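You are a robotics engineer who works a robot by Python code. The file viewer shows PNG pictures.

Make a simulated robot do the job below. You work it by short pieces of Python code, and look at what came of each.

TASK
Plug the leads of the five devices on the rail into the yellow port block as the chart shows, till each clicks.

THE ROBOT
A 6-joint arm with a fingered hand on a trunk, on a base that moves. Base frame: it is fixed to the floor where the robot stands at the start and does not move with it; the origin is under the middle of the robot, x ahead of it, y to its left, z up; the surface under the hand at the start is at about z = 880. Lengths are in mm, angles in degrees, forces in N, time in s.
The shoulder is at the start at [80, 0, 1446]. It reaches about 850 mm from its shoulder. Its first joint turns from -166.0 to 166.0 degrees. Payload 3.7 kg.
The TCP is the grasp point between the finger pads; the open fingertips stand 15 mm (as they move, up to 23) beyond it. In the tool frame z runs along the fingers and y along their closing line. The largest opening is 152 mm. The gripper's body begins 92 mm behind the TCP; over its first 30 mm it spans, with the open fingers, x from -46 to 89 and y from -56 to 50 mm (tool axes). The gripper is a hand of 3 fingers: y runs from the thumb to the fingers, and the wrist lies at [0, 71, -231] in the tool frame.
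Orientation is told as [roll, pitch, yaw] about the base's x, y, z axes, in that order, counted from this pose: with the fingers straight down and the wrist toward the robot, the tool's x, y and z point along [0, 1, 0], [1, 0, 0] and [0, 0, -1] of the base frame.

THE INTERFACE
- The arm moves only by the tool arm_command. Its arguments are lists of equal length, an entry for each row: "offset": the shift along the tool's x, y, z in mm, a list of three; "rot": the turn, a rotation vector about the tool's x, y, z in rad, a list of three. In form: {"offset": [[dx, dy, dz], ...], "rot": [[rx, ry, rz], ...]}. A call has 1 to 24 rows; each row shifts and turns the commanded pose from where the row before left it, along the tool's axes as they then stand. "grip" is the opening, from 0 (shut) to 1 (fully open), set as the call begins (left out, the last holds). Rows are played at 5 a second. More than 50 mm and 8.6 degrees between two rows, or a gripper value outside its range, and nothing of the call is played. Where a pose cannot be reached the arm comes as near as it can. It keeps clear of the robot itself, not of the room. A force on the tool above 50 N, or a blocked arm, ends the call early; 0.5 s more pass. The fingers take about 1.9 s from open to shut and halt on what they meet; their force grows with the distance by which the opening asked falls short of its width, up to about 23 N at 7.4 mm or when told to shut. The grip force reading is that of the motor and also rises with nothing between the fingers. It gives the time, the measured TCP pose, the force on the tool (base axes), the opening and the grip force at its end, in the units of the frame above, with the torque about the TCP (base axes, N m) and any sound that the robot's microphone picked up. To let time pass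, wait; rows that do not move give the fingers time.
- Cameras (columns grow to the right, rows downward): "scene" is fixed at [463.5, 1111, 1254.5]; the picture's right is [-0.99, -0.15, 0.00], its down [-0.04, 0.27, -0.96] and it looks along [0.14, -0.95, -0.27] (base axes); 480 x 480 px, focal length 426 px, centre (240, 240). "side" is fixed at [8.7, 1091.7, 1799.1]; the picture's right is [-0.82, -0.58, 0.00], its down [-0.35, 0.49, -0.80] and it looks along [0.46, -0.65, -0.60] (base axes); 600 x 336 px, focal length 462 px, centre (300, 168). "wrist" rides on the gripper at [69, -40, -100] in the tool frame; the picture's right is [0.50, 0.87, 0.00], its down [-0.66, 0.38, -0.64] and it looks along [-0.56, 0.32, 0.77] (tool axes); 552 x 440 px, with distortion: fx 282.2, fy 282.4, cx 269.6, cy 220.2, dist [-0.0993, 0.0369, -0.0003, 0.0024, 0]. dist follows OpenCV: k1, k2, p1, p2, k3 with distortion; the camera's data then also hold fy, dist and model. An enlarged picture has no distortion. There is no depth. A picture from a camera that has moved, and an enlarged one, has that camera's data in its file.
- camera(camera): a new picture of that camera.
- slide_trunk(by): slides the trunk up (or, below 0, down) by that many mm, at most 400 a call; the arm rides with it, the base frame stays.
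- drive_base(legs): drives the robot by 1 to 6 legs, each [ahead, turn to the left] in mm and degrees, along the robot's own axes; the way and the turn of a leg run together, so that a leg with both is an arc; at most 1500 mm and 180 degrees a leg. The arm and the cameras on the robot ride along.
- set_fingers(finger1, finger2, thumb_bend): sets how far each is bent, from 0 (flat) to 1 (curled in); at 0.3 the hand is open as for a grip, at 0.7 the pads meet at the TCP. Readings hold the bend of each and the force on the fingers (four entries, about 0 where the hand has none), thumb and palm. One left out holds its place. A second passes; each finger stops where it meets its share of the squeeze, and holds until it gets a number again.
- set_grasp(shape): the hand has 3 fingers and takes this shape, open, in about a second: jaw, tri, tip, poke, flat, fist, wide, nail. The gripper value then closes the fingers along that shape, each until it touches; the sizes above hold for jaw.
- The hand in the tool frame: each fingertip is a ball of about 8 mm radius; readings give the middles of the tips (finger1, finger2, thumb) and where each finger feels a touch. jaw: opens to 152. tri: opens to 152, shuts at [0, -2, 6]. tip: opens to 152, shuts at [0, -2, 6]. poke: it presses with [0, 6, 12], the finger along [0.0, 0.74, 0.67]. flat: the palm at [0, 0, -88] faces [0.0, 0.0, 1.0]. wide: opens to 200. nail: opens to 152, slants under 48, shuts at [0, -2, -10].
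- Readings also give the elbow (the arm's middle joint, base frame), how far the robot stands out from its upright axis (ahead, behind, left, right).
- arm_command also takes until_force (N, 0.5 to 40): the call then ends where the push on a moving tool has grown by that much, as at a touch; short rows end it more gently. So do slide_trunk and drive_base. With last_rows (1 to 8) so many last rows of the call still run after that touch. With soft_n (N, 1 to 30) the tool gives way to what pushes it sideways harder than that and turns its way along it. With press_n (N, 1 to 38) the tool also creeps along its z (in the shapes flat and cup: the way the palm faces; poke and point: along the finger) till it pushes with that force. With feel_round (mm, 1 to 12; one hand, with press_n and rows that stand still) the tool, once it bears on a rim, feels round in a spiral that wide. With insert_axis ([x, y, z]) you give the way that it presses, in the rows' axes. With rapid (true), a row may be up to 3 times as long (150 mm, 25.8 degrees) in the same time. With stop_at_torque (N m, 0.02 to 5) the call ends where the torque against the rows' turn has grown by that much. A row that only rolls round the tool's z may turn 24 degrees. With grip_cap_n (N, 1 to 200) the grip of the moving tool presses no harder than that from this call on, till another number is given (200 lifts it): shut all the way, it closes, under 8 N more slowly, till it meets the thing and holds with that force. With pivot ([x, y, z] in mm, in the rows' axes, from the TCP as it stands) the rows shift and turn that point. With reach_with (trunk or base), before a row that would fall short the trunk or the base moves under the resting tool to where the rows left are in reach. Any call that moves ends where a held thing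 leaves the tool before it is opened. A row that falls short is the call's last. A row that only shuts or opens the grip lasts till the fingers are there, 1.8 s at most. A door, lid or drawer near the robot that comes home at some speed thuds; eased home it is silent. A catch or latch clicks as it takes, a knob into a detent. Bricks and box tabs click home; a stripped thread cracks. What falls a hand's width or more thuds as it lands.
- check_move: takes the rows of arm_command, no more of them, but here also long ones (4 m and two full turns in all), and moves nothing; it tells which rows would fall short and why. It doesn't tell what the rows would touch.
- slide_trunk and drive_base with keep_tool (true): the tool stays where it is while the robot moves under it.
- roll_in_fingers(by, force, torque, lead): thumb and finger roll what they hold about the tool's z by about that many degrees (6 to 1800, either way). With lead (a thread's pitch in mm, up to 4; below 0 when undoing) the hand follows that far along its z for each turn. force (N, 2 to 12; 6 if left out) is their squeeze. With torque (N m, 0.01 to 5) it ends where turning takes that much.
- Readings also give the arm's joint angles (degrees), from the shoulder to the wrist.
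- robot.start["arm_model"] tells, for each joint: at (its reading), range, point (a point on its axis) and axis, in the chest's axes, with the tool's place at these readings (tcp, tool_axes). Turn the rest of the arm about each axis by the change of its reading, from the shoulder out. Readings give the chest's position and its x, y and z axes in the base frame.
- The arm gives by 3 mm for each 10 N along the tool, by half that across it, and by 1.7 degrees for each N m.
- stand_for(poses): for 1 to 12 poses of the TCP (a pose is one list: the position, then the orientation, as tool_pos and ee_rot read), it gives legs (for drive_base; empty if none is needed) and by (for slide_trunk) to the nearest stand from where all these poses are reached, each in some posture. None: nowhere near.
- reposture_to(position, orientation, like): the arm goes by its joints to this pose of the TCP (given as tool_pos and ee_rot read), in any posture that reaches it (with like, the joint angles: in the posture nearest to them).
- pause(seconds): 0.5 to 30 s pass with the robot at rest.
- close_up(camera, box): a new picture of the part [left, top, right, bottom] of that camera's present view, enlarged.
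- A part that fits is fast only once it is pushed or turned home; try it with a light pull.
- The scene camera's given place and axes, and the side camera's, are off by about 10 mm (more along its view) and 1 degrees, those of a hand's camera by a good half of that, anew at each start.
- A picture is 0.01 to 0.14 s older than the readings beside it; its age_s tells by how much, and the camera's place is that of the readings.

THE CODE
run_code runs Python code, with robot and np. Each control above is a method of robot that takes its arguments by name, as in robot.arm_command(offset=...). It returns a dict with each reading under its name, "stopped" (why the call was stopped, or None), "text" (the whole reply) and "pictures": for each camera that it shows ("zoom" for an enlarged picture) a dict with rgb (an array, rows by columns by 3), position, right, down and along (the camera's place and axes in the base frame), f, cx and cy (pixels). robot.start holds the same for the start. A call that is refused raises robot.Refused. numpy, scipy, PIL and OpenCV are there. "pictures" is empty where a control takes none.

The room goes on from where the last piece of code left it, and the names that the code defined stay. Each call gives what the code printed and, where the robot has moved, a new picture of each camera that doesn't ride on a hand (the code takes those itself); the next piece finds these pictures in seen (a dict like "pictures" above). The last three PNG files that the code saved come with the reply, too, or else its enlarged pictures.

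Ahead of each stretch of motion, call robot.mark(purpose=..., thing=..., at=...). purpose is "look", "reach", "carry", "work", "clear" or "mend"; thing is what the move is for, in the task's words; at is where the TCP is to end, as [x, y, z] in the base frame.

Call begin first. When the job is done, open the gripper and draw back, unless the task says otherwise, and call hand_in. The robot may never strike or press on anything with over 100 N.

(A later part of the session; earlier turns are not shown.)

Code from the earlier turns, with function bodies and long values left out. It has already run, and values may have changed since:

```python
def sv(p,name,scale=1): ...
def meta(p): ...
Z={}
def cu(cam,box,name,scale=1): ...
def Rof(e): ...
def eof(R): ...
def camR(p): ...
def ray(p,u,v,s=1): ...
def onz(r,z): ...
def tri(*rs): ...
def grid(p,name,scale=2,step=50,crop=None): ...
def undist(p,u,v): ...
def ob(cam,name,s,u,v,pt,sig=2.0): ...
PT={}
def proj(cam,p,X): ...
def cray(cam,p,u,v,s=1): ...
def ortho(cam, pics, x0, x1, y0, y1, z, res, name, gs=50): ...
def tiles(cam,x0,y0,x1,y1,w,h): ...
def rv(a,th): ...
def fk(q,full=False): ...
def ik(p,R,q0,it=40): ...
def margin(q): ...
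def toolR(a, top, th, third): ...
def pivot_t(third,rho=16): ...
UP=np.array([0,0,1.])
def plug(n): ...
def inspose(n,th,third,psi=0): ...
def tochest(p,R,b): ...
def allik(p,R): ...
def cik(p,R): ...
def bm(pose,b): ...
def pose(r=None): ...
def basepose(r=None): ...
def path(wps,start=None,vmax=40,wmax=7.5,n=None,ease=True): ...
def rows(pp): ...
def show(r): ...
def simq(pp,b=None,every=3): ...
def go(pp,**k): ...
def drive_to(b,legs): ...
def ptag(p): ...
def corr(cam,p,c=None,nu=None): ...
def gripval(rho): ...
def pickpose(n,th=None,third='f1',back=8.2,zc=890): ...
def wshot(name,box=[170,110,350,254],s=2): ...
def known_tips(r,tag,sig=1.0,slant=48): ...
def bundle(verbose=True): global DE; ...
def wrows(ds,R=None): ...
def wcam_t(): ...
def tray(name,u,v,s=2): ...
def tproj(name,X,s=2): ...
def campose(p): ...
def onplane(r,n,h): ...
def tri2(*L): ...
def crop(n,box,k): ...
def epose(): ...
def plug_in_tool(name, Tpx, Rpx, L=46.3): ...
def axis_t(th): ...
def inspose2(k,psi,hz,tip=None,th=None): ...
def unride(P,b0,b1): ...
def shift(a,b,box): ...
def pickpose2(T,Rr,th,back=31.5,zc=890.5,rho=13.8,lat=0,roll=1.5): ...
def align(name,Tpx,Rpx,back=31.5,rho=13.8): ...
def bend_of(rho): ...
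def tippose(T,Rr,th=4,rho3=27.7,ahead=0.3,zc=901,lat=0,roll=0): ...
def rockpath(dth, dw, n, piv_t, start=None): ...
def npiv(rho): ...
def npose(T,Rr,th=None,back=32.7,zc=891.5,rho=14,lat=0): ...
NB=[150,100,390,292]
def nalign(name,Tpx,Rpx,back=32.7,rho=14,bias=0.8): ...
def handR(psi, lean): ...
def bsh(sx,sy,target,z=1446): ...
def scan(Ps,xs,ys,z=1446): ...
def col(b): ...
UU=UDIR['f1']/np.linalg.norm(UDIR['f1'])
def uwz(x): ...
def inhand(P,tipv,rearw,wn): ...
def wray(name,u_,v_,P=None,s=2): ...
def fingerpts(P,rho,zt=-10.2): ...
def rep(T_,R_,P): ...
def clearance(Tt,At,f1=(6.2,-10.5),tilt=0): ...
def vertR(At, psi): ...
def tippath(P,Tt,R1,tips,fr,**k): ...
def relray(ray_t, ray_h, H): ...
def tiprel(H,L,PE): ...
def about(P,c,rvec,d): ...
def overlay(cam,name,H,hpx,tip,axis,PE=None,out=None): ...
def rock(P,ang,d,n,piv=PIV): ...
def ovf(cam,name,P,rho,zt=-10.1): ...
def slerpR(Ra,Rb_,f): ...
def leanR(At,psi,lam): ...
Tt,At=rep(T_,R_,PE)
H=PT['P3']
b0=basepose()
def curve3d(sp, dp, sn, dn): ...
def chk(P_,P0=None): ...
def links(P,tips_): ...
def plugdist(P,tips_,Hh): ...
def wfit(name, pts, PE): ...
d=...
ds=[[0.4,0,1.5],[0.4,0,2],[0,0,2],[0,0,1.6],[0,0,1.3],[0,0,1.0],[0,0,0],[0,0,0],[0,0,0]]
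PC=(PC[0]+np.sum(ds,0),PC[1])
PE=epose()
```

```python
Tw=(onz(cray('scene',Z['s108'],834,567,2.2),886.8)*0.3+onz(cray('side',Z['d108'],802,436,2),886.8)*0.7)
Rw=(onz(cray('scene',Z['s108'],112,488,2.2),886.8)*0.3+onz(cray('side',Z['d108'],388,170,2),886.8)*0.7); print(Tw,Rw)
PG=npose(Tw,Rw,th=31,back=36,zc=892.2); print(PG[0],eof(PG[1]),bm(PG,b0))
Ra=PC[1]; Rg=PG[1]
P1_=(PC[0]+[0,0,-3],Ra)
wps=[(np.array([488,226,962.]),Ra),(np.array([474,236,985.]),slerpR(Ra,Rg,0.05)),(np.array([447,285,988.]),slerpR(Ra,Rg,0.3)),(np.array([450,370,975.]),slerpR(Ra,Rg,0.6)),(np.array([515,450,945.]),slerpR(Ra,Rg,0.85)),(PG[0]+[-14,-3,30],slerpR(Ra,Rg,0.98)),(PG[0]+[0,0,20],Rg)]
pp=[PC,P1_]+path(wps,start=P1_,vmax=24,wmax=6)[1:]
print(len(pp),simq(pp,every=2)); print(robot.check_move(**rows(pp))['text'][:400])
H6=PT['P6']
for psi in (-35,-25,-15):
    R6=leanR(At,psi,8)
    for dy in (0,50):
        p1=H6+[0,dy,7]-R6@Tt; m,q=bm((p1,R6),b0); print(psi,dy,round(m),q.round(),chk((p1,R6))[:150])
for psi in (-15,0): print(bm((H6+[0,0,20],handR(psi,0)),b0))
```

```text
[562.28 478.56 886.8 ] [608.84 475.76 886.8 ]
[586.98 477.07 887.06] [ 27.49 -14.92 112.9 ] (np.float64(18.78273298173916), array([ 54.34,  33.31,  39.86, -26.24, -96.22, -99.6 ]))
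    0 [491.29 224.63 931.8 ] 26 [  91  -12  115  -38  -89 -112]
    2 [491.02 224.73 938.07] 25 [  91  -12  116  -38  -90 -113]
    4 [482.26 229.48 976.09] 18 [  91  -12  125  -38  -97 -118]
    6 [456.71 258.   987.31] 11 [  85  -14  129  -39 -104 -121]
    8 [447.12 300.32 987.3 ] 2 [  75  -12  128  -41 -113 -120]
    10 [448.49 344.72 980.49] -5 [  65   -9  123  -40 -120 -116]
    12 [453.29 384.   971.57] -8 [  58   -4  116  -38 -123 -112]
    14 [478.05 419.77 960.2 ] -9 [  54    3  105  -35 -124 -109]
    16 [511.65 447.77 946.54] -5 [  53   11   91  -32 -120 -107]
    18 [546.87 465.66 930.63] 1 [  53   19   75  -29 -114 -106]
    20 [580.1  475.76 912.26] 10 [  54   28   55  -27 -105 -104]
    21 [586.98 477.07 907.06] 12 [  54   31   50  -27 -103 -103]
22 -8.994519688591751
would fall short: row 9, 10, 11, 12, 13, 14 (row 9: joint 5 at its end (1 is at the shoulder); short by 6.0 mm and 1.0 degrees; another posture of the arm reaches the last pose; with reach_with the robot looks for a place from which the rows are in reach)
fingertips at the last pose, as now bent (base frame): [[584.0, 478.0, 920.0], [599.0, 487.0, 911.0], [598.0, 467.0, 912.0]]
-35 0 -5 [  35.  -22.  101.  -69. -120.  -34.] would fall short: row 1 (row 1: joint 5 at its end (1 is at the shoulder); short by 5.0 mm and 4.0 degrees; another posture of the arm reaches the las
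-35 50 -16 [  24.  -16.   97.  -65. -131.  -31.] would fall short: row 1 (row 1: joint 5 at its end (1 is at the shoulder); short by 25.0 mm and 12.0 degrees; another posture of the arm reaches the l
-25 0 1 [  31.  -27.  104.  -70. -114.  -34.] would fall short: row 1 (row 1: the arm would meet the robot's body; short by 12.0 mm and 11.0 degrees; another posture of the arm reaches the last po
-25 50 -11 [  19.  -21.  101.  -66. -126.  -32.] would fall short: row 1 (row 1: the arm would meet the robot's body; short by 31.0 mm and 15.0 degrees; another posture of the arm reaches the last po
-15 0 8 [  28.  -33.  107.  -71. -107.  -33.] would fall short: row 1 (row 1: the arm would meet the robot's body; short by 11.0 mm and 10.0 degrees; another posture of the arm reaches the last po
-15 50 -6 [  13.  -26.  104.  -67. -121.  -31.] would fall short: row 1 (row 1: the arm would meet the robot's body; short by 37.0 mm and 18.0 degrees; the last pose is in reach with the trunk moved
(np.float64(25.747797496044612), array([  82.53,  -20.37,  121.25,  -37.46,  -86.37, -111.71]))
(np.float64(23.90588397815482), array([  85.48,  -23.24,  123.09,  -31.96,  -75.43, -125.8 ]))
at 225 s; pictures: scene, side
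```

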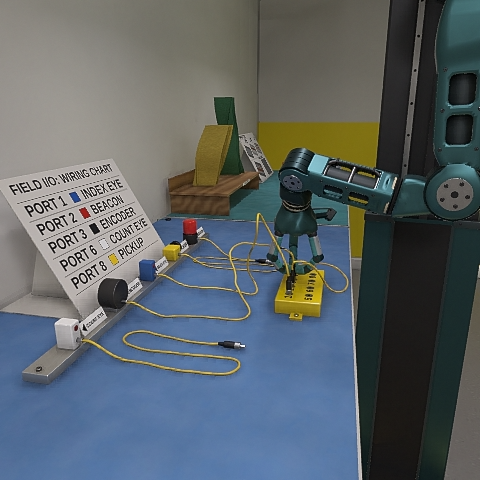

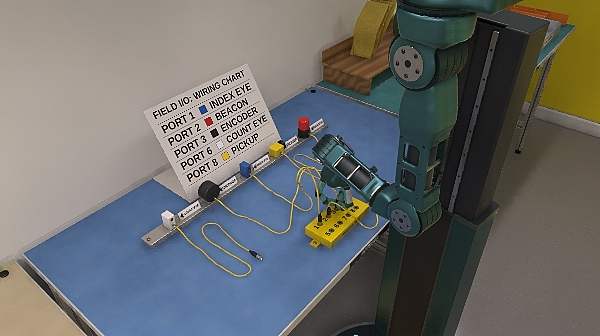

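```python
def leanpose(Hh,psi,L,dz=7,dy=0,Tt_=None):
    R_=handR(psi,L); Tt_=np.array([21.4,0,14.8]) if Tt_ is None else Tt_
    t=Tt_[0]*UU+Tt_[2]*UP
    return (Hh+[0,dy,dz]-R_@t,R_)
for back in (0,60,110,160,210):
    b1=drive_to(b0,[(-back,0)])
    for psi in (-20,-10,0,10):
        out=[]
        for L,dy in ((47,0),(47,45),(36,0),(0,0)):
            P_=leanpose(H6,psi,L,dy=dy) if L else (H6+[0,0,20],handR(psi,0))
            m,q=bm(P_,b1); t=chk(unride(P_,b0,b1)); out.append((round(m),None if q is None else int(q[4]),'ok' if t.startswith('every') else ('body' if 'body' in t else 'lim')))
        print(back,psi,out)
```

```text
0 -20 [(19, -95, 'body'), (1, -114, 'body'), (29, -77, 'ok'), (25, -89, 'ok')]
0 -10 [(23, -70, 'ok'), (7, -108, 'body'), (25, -52, 'ok'), (25, -82, 'ok')]
0 0 [(14, -34, 'body'), (13, -102, 'body'), (24, -16, 'ok'), (24, -75, 'ok')]
0 10 [(-6, -62, 'lim'), (-12, -66, 'ok'), (25, -30, 'lim'), (23, -68, 'ok')]
60 -20 [(2, -112, 'body'), (-6, -120, 'body'), (14, -101, 'body'), (14, -101, 'ok')]
60 -10 [(10, -104, 'body'), (1, -114, 'body'), (26, -89, 'body'), (20, -94, 'ok')]
60 0 [(22, -93, 'body'), (8, -106, 'body'), (27, -71, 'body'), (26, -87, 'ok')]
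60 10 [(21, -46, 'ok'), (18, -96, 'body'), (24, -41, 'ok'), (24, -80, 'ok')]
110 -20 [(-3, -118, 'body'), (-9, -123, 'body'), (4, -110, 'body'), (6, -109, 'ok')]
110 -10 [(4, -110, 'body'), (-2, -116, 'body'), (13, -101, 'body'), (12, -103, 'ok')]
110 0 [(13, -101, 'body'), (6, -108, 'body'), (25, -89, 'body'), (19, -96, 'ok')]
110 10 [(26, -88, 'body'), (16, -98, 'body'), (30, -73, 'body'), (26, -89, 'ok')]
160 -20 [(-7, -121, 'lim'), (-10, -124, 'lim'), (-2, -116, 'ok'), (0, -115, 'ok')]
160 -10 [(1, -114, 'body'), (-3, -118, 'body'), (7, -108, 'ok'), (5, -109, 'ok')]
160 0 [(9, -105, 'body'), (5, -109, 'body'), (17, -98, 'body'), (12, -103, 'ok')]
160 10 [(21, -94, 'body'), (15, -100, 'body'), (29, -85, 'body'), (18, -96, 'ok')]
210 -20 [(-8, -123, 'lim'), (-10, -125, 'lim'), (-5, -119, 'lim'), (-4, -119, 'lim')]
210 -10 [(-1, -116, 'ok'), (-4, -118, 'lim'), (3, -111, 'ok'), (1, -113, 'ok')]
210 0 [(7, -107, 'body'), (4, -110, 'ok'), (12, -102, 'ok'), (7, -108, 'ok')]
210 10 [(18, -97, 'body'), (14, -101, 'body'), (23, -92, 'body'), (13, -101, 'ok')]
at 225 s; pictures: scene, side
```

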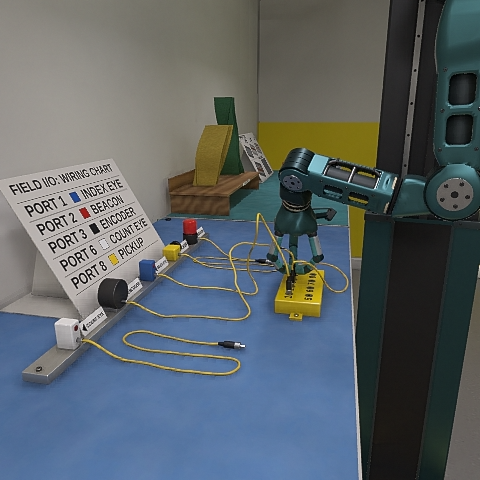

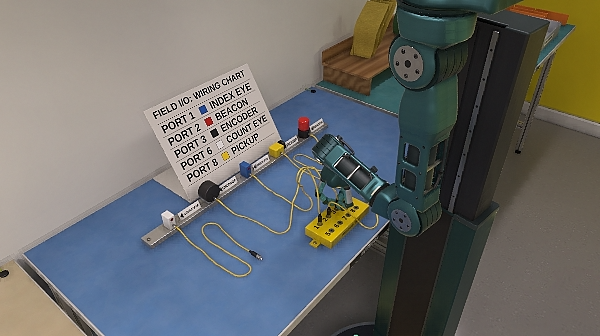

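```python
Ra=PC[1]; Rg=PG[1]
P1_=(PC[0]+[0,0,-3],Ra)
wps=[(np.array([488,226,962.]),Ra),(np.array([474,236,985.]),handR(-21,1)),(np.array([447,285,986.]),handR(-10,3)),(np.array([452,365,962.]),handR(0,3)),(np.array([505,440,935.]),handR(2,-9)),(PG[0]+[-22,-5,28],handR(-2,-25)),(PG[0]+[0,0,20],Rg)]
pp=[PC,P1_]+path(wps,start=P1_,vmax=22,wmax=6)[1:]
print(len(pp),simq(pp,every=2)); print(robot.check_move(**rows(pp))['text'][:400])
print(eof(handR(-3.4,-31)),eof(Rg))
```

```text
0 [491.29 224.63 931.8 ] 26 [  91  -12  115  -38  -89 -112]
    2 [491.07 224.71 937.07] 25 [  91  -12  116  -38  -90 -113]
    4 [485.01 227.7  970.95] 20 [  91  -12  124  -38  -95 -118]
    6 [462.98 248.87 985.58] 15 [  87  -18  132  -37  -94 -120]
    8 [447.   286.05 985.99] 12 [  75  -24  135  -39  -93 -115]
    10 [448.25 323.3  977.77] 13 [  62  -25  134  -41  -96 -108]
    12 [451.42 360.08 963.7 ] 16 [  50  -23  130  -42  -99 -101]
    14 [462.94 393.48 952.69] 11 [  45  -17  124  -42 -104  -98]
    16 [487.75 424.19 941.87] 8 [  45   -8  114  -40 -107 -101]
    18 [515.27 447.79 931.11] 6 [  47    2  102  -36 -109 -104]
    20 [548.43 466.01 920.52] 6 [  50   14   83  -32 -109 -105]
    22 [579.79 475.79 909.72] 10 [  53   27   58  -28 -105 -103]
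    23 [586.98 477.07 907.06] 12 [  54   31   50  -27 -103 -103]
24 5.560192141313891
every row is in reach
fingertips at the last pose, as now bent (base frame): [[584.0, 477.0, 920.0], [599.0, 487.0, 911.0], [598.0, 467.0, 912.0]]
[ 27.49 -14.92 112.93] [ 27.49 -14.92 112.9 ]
at 225 s; pictures: scene, side
```

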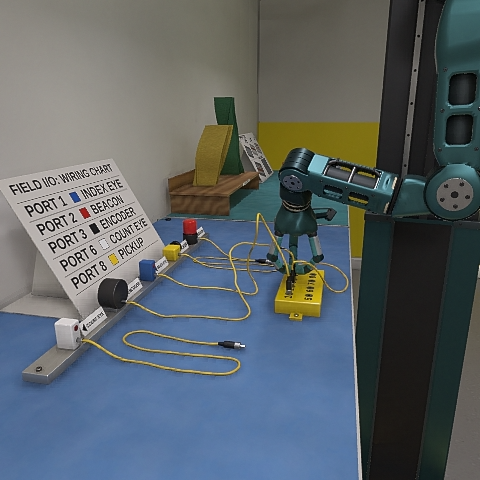

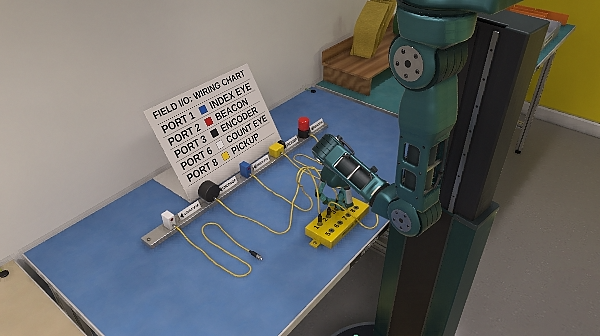

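```python
pp=[PC,PC]+path(wps,start=PC,vmax=22,wmax=6)[1:]
print(len(pp))
robot.mark(purpose='clear',thing="encoder's plug",at=[474,236,985])
robot.mark(purpose='reach',thing="count eye's plug",at=PG[0].round().tolist())
r=go(pp,grip=gripval(19.3),grip_cap_n=10)
PC=pp[-1]; PE=epose(); print(PE[0],PC[0])
wshot('w109z',NB); cu('scene',[220,200,360,340],'s109b',2.2); cu('side',[270,150,410,250],'d109b',2)
```

```text
24
t 230.6 pos [589.2, 477.4, 906.0] rot [27.7, -14.7, 112.8] F [-0.1, -0.9, 0.2] T [0.02, -0.02, 0.03] stopped: None
  open 22.5 bend [0.7, 0.7, 0.56] ff [0.1, 0.0, 0.0, 0.1, 0.0, 0.0] tips [[17.2, 8.8, -9.1], [-16.2, 10.5, -10.3], [-0.4, -19.8, -10.0]] q [54.3, 31.9, 0.0, 46.8, -26.9, -101.3, -102.1] base [247.1, 270.7, 78.3] 1478.0
  >> joints allow a turn about the tool's z of: [20.0, -70.0]
[589.83 477.34 906.06] [586.98 477.07 907.06]
at 231 s; pictures: scene, side, w109z.png, s109b.png, d109b.png
```

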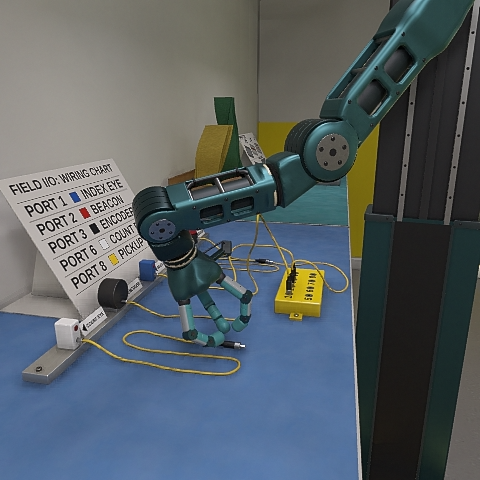

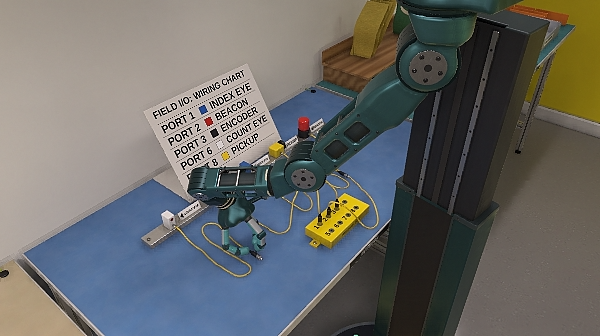

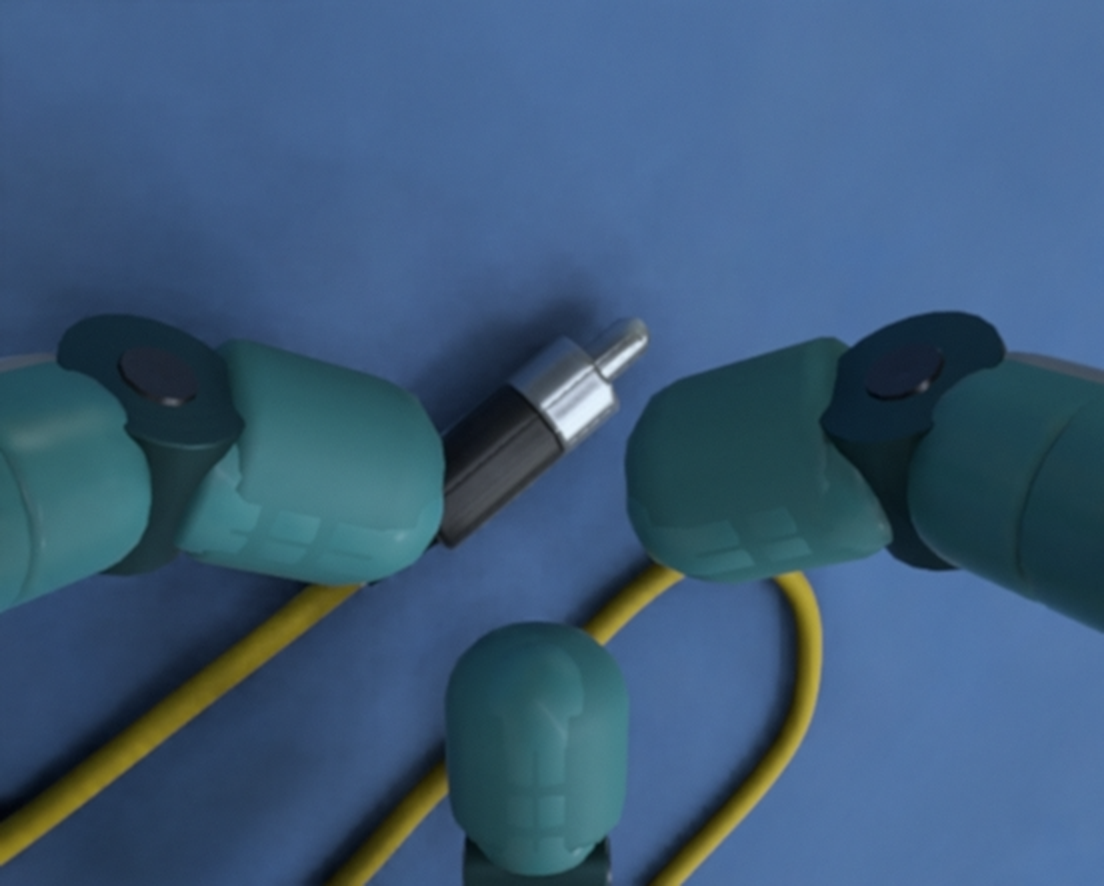

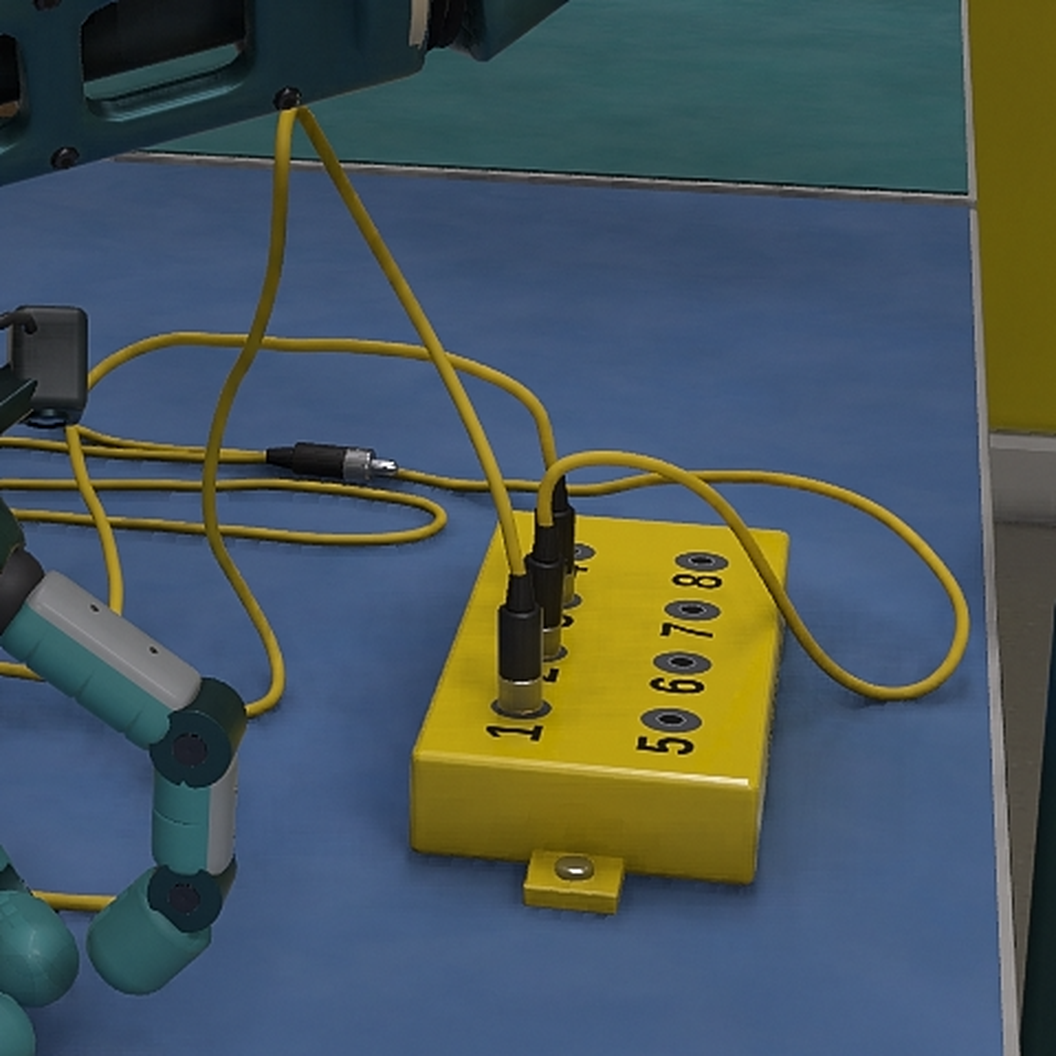

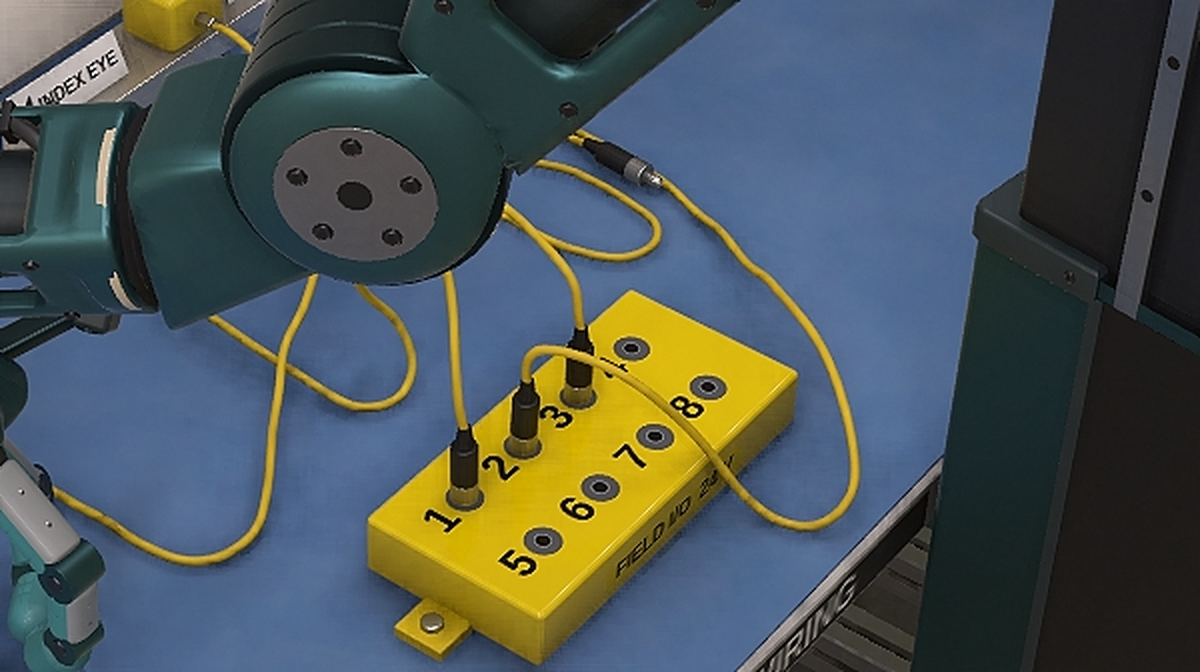

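```python
cor=PE[1]@np.array([0.6,1.04,0])
tw=onz(wray('w109z',642,326,PE),886.8)+cor; jw=onz(wray('w109z',535,413,PE),886.8)+cor
print(tw,jw,Tw,Tw+(Rw-Tw)/np.linalg.norm(Rw-Tw)*19.2)
# black for comparison: tip (582.5,356.3) with final TCP (607.1,352.8,886.6)
dd=PG[0]+[0.2,(tw[1]-Tw[1])*0.7,-0.2]-PE[0]; print(dd)
fr=np.array([0.12,0.23,0.23,0.18,0.12,0.07,0.05]); fx=np.array([0.35,0.4,0.25,0,0,0,0])
ds=[[dd[0]*a_*1.15,dd[1]*a_,dd[2]*b_] for a_,b_ in zip(fx,fr)]+[[0,0,0]]*2
r=show(robot.arm_command(**wrows(ds,PC[1]),until_force=6))
PC=(PC[0]+np.sum(ds,0),PC[1]); PE=epose(); print(PE[0],PC[0])
wshot('w110z',NB)
```

```text
[561.87 479.95 887.33] [579.28 478.26 887.33] [562.28 478.56 886.8 ] [581.44 477.41 886.8 ]
[ -2.65   0.71 -19.19]
t 232.6 pos [586.2, 478.3, 886.8] rot [27.1, -14.8, 113.0] F [0.5, 0.3, 4.7] T [0.14, -0.16, 0.04] stopped: None
  open 22.5 bend [0.7, 0.71, 0.56] ff [0.0, 0.1, 0.0, 0.0, 0.0, 0.1] tips [[17.2, 8.8, -9.1], [-15.6, 9.9, -9.4], [-0.4, -19.8, -10.0]] q [54.0, 32.8, 0.0, 41.0, -26.3, -96.5, -99.6] base [247.1, 270.7, 78.3] 1478.2
  >> mean force: [0.21, 0.44, 5.05]
  >> joints allow a turn about the tool's z of: [10.0, -70.0]
[586.42 478.63 887.13] [583.93 477.79 887.87]
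at 233 s; pictures: scene, side, w110z.png
```

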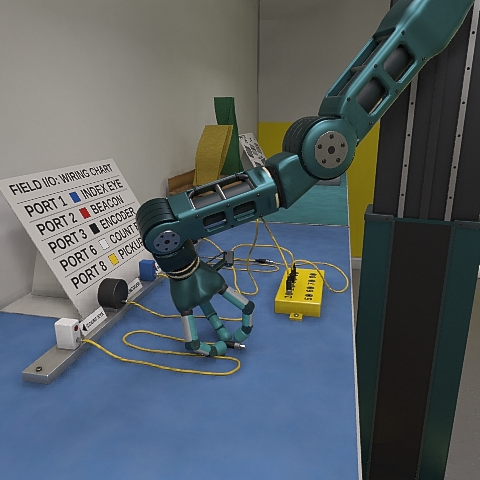

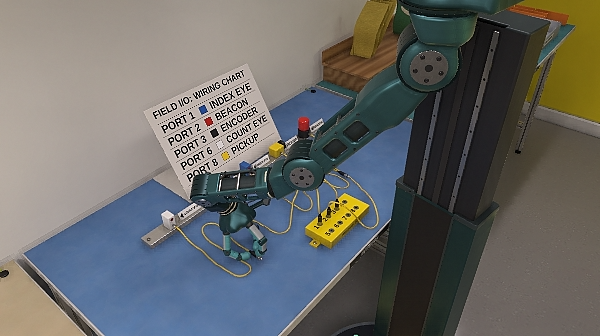

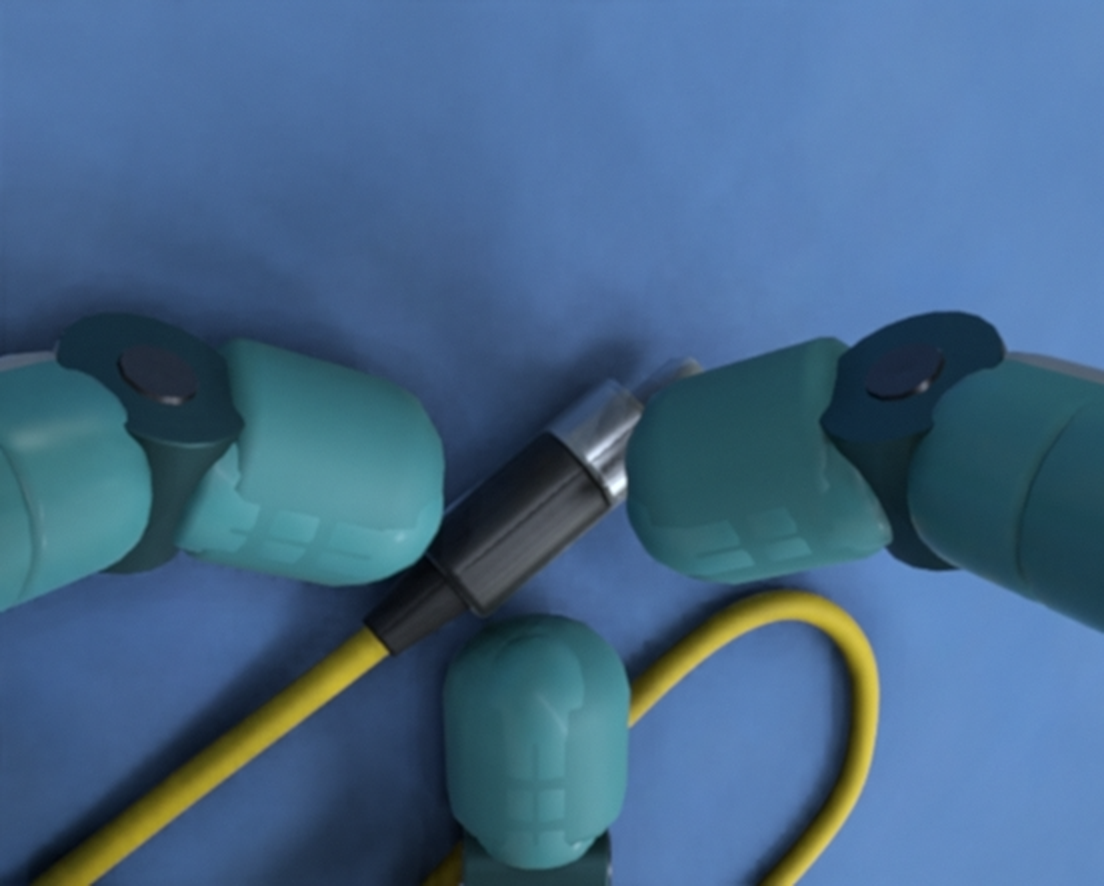

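```python
cu('scene',[186,318,250,382],'s110',2.2); cu('side',[216,236,276,270],'d110',2)
fingerpts(PE,19.3)
```

```text
f1 [575.  479.3 905.7] [array([575.5, 484.9, 895.4]), array([574.9, 473.7, 895.4])] DIP [560.1 480.2 919. ]
f2 [600.9 494.5 891. ] [array([597.8, 487.2, 882.3]), array([589.8, 493.3, 887.3])] DIP [612.3 510.9 889.3]
th [598.9 461.1 891. ] [array([588.1, 463.7, 887.3]), array([596.7, 468.8, 882.3])] DIP [608.3 443.6 889.2]
at 233 s; pictures: s110.png, d110.png
```

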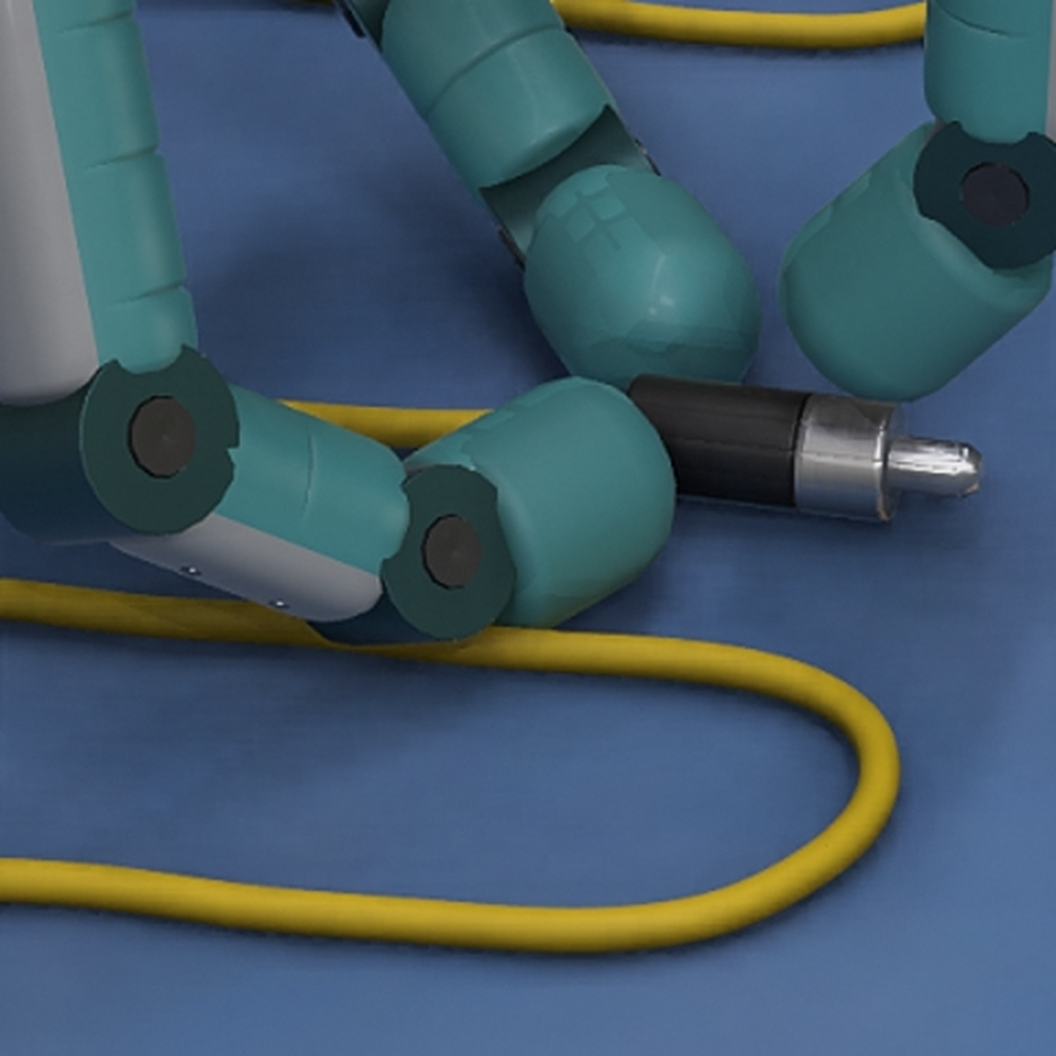

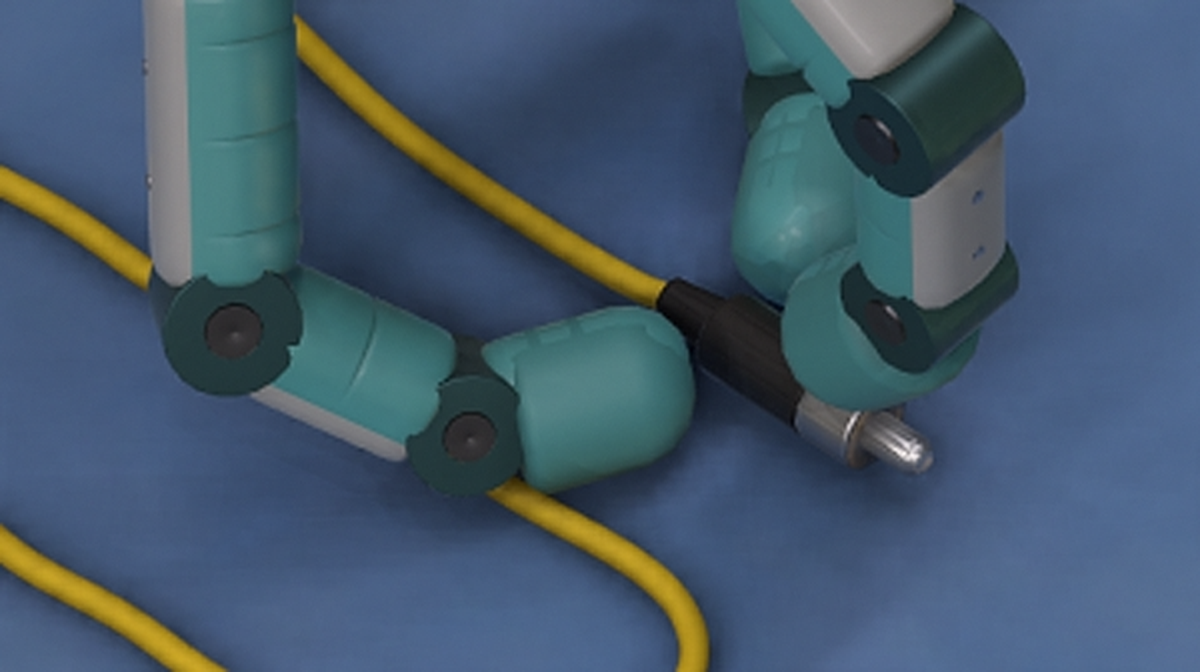

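```python
ds=[[0,-0.3,0],[0,0,0],[0,0,-0.4],[0,0,-0.3],[0,0,0],[0,0,0]]
r=show(robot.arm_command(**wrows(ds,PC[1]),grip=0,grip_cap_n=10))
PC=(PC[0]+np.sum(ds,0),PC[1]); PE=epose(); print(PE[0])
wshot('w111z',NB); cu('scene',[186,318,250,382],'s111',2.2)
```

```text
t 234.6 pos [588.0, 479.6, 886.9] rot [26.9, -15.0, 113.1] F [-0.2, 3.4, 5.8] T [0.25, -0.15, 0.05] stopped: None
  open 7.0 bend [0.77, 0.71, 0.61] ff [0.1, 10.0, 0.1, 0.0, 12.4, 0.0] tips [[3.5, 2.5, -13.6], [-14.7, 8.8, -8.9], [0.4, -11.2, -9.1]] q [54.1, 33.0, 0.0, 40.9, -26.2, -96.3, -99.6] base [247.1, 270.7, 78.3] 1478.2
  >> mean force: [0.46, 2.95, 6.37]
  >> touch: [-, [-12.5, 2.3, -1.3], [-3.9, -6.5, -4.1]]
  >> joints allow a turn about the tool's z of: [10.0, -70.0]
[587.42 479.99 887.33]
at 235 s; pictures: scene, side, w111z.png, s111.png
```

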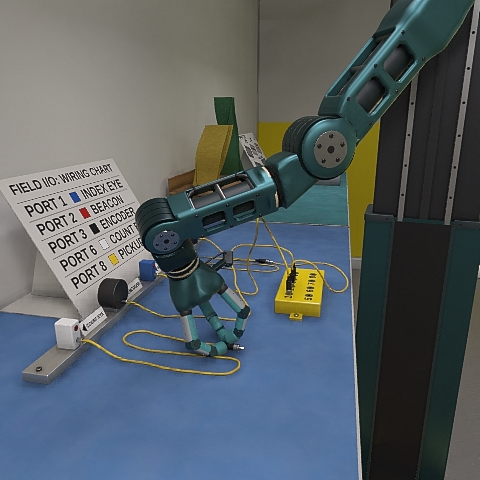

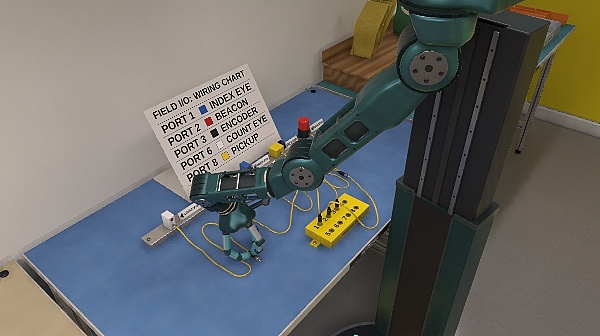

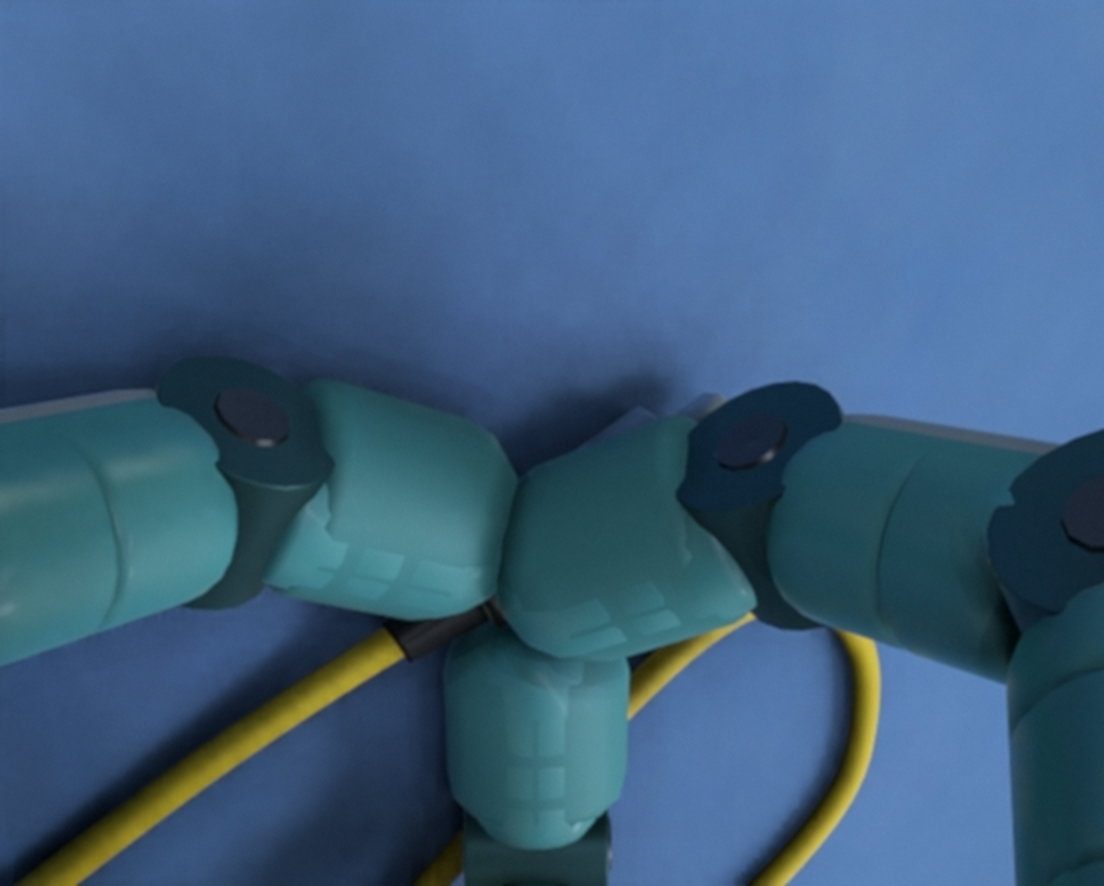

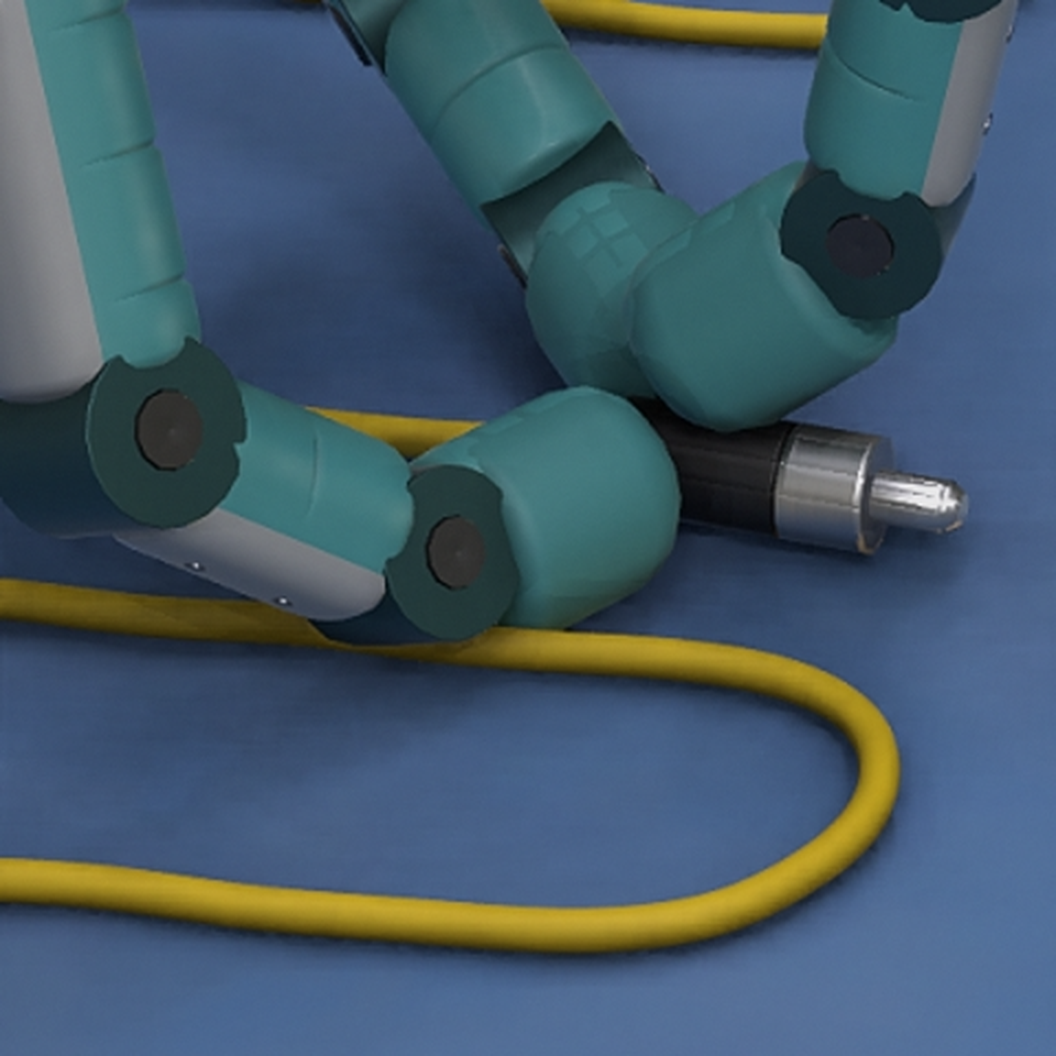

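```python
robot.mark(purpose='carry',thing="count eye's plug",at=[586,479,909])
ds=[[0,0.3,1.2],[0,0.3,1.5],[0,0,2],[0,0,3],[0,0,4],[0,0,5],[0,0,4],[0,0,2],[0,0,0],[0,0,0]]
r=show(robot.arm_command(**wrows(ds,PC[1])))
PC=(PC[0]+np.sum(ds,0),PC[1]); PE=epose(); print(PE[0])
wshot('w112z',NB); cu('scene',[200,308,256,364],'s112',2.2); cu('side',[226,232,276,260],'d112',2)
```

```text
t 236.7 pos [586.8, 477.4, 907.3] rot [27.6, -14.7, 112.9] F [0.2, -0.9, -0.1] T [0.0, 0.04, -0.02] stopped: None
  open 6.5 bend [0.77, 0.71, 0.61] ff [0.0, 6.2, 0.1, 0.0, 6.6, 0.1] tips [[5.0, 2.5, -12.7], [-15.1, 9.4, -9.2], [0.2, -11.6, -10.2]] q [54.0, 30.6, 0.0, 49.6, -27.0, -102.7, -102.6] base [247.1, 270.7, 78.3] 1478.3
  >> mean force: [-0.25, 0.29, -0.51]
  >> touch: [-, [-12.6, 1.5, -0.6], [-3.9, -5.4, -2.7]]
  >> joints allow a turn about the tool's z of: [20.0, -70.0]
[586.51 477.92 907.46]
at 237 s; pictures: scene, side, w112z.png, s112.png, d112.png
```

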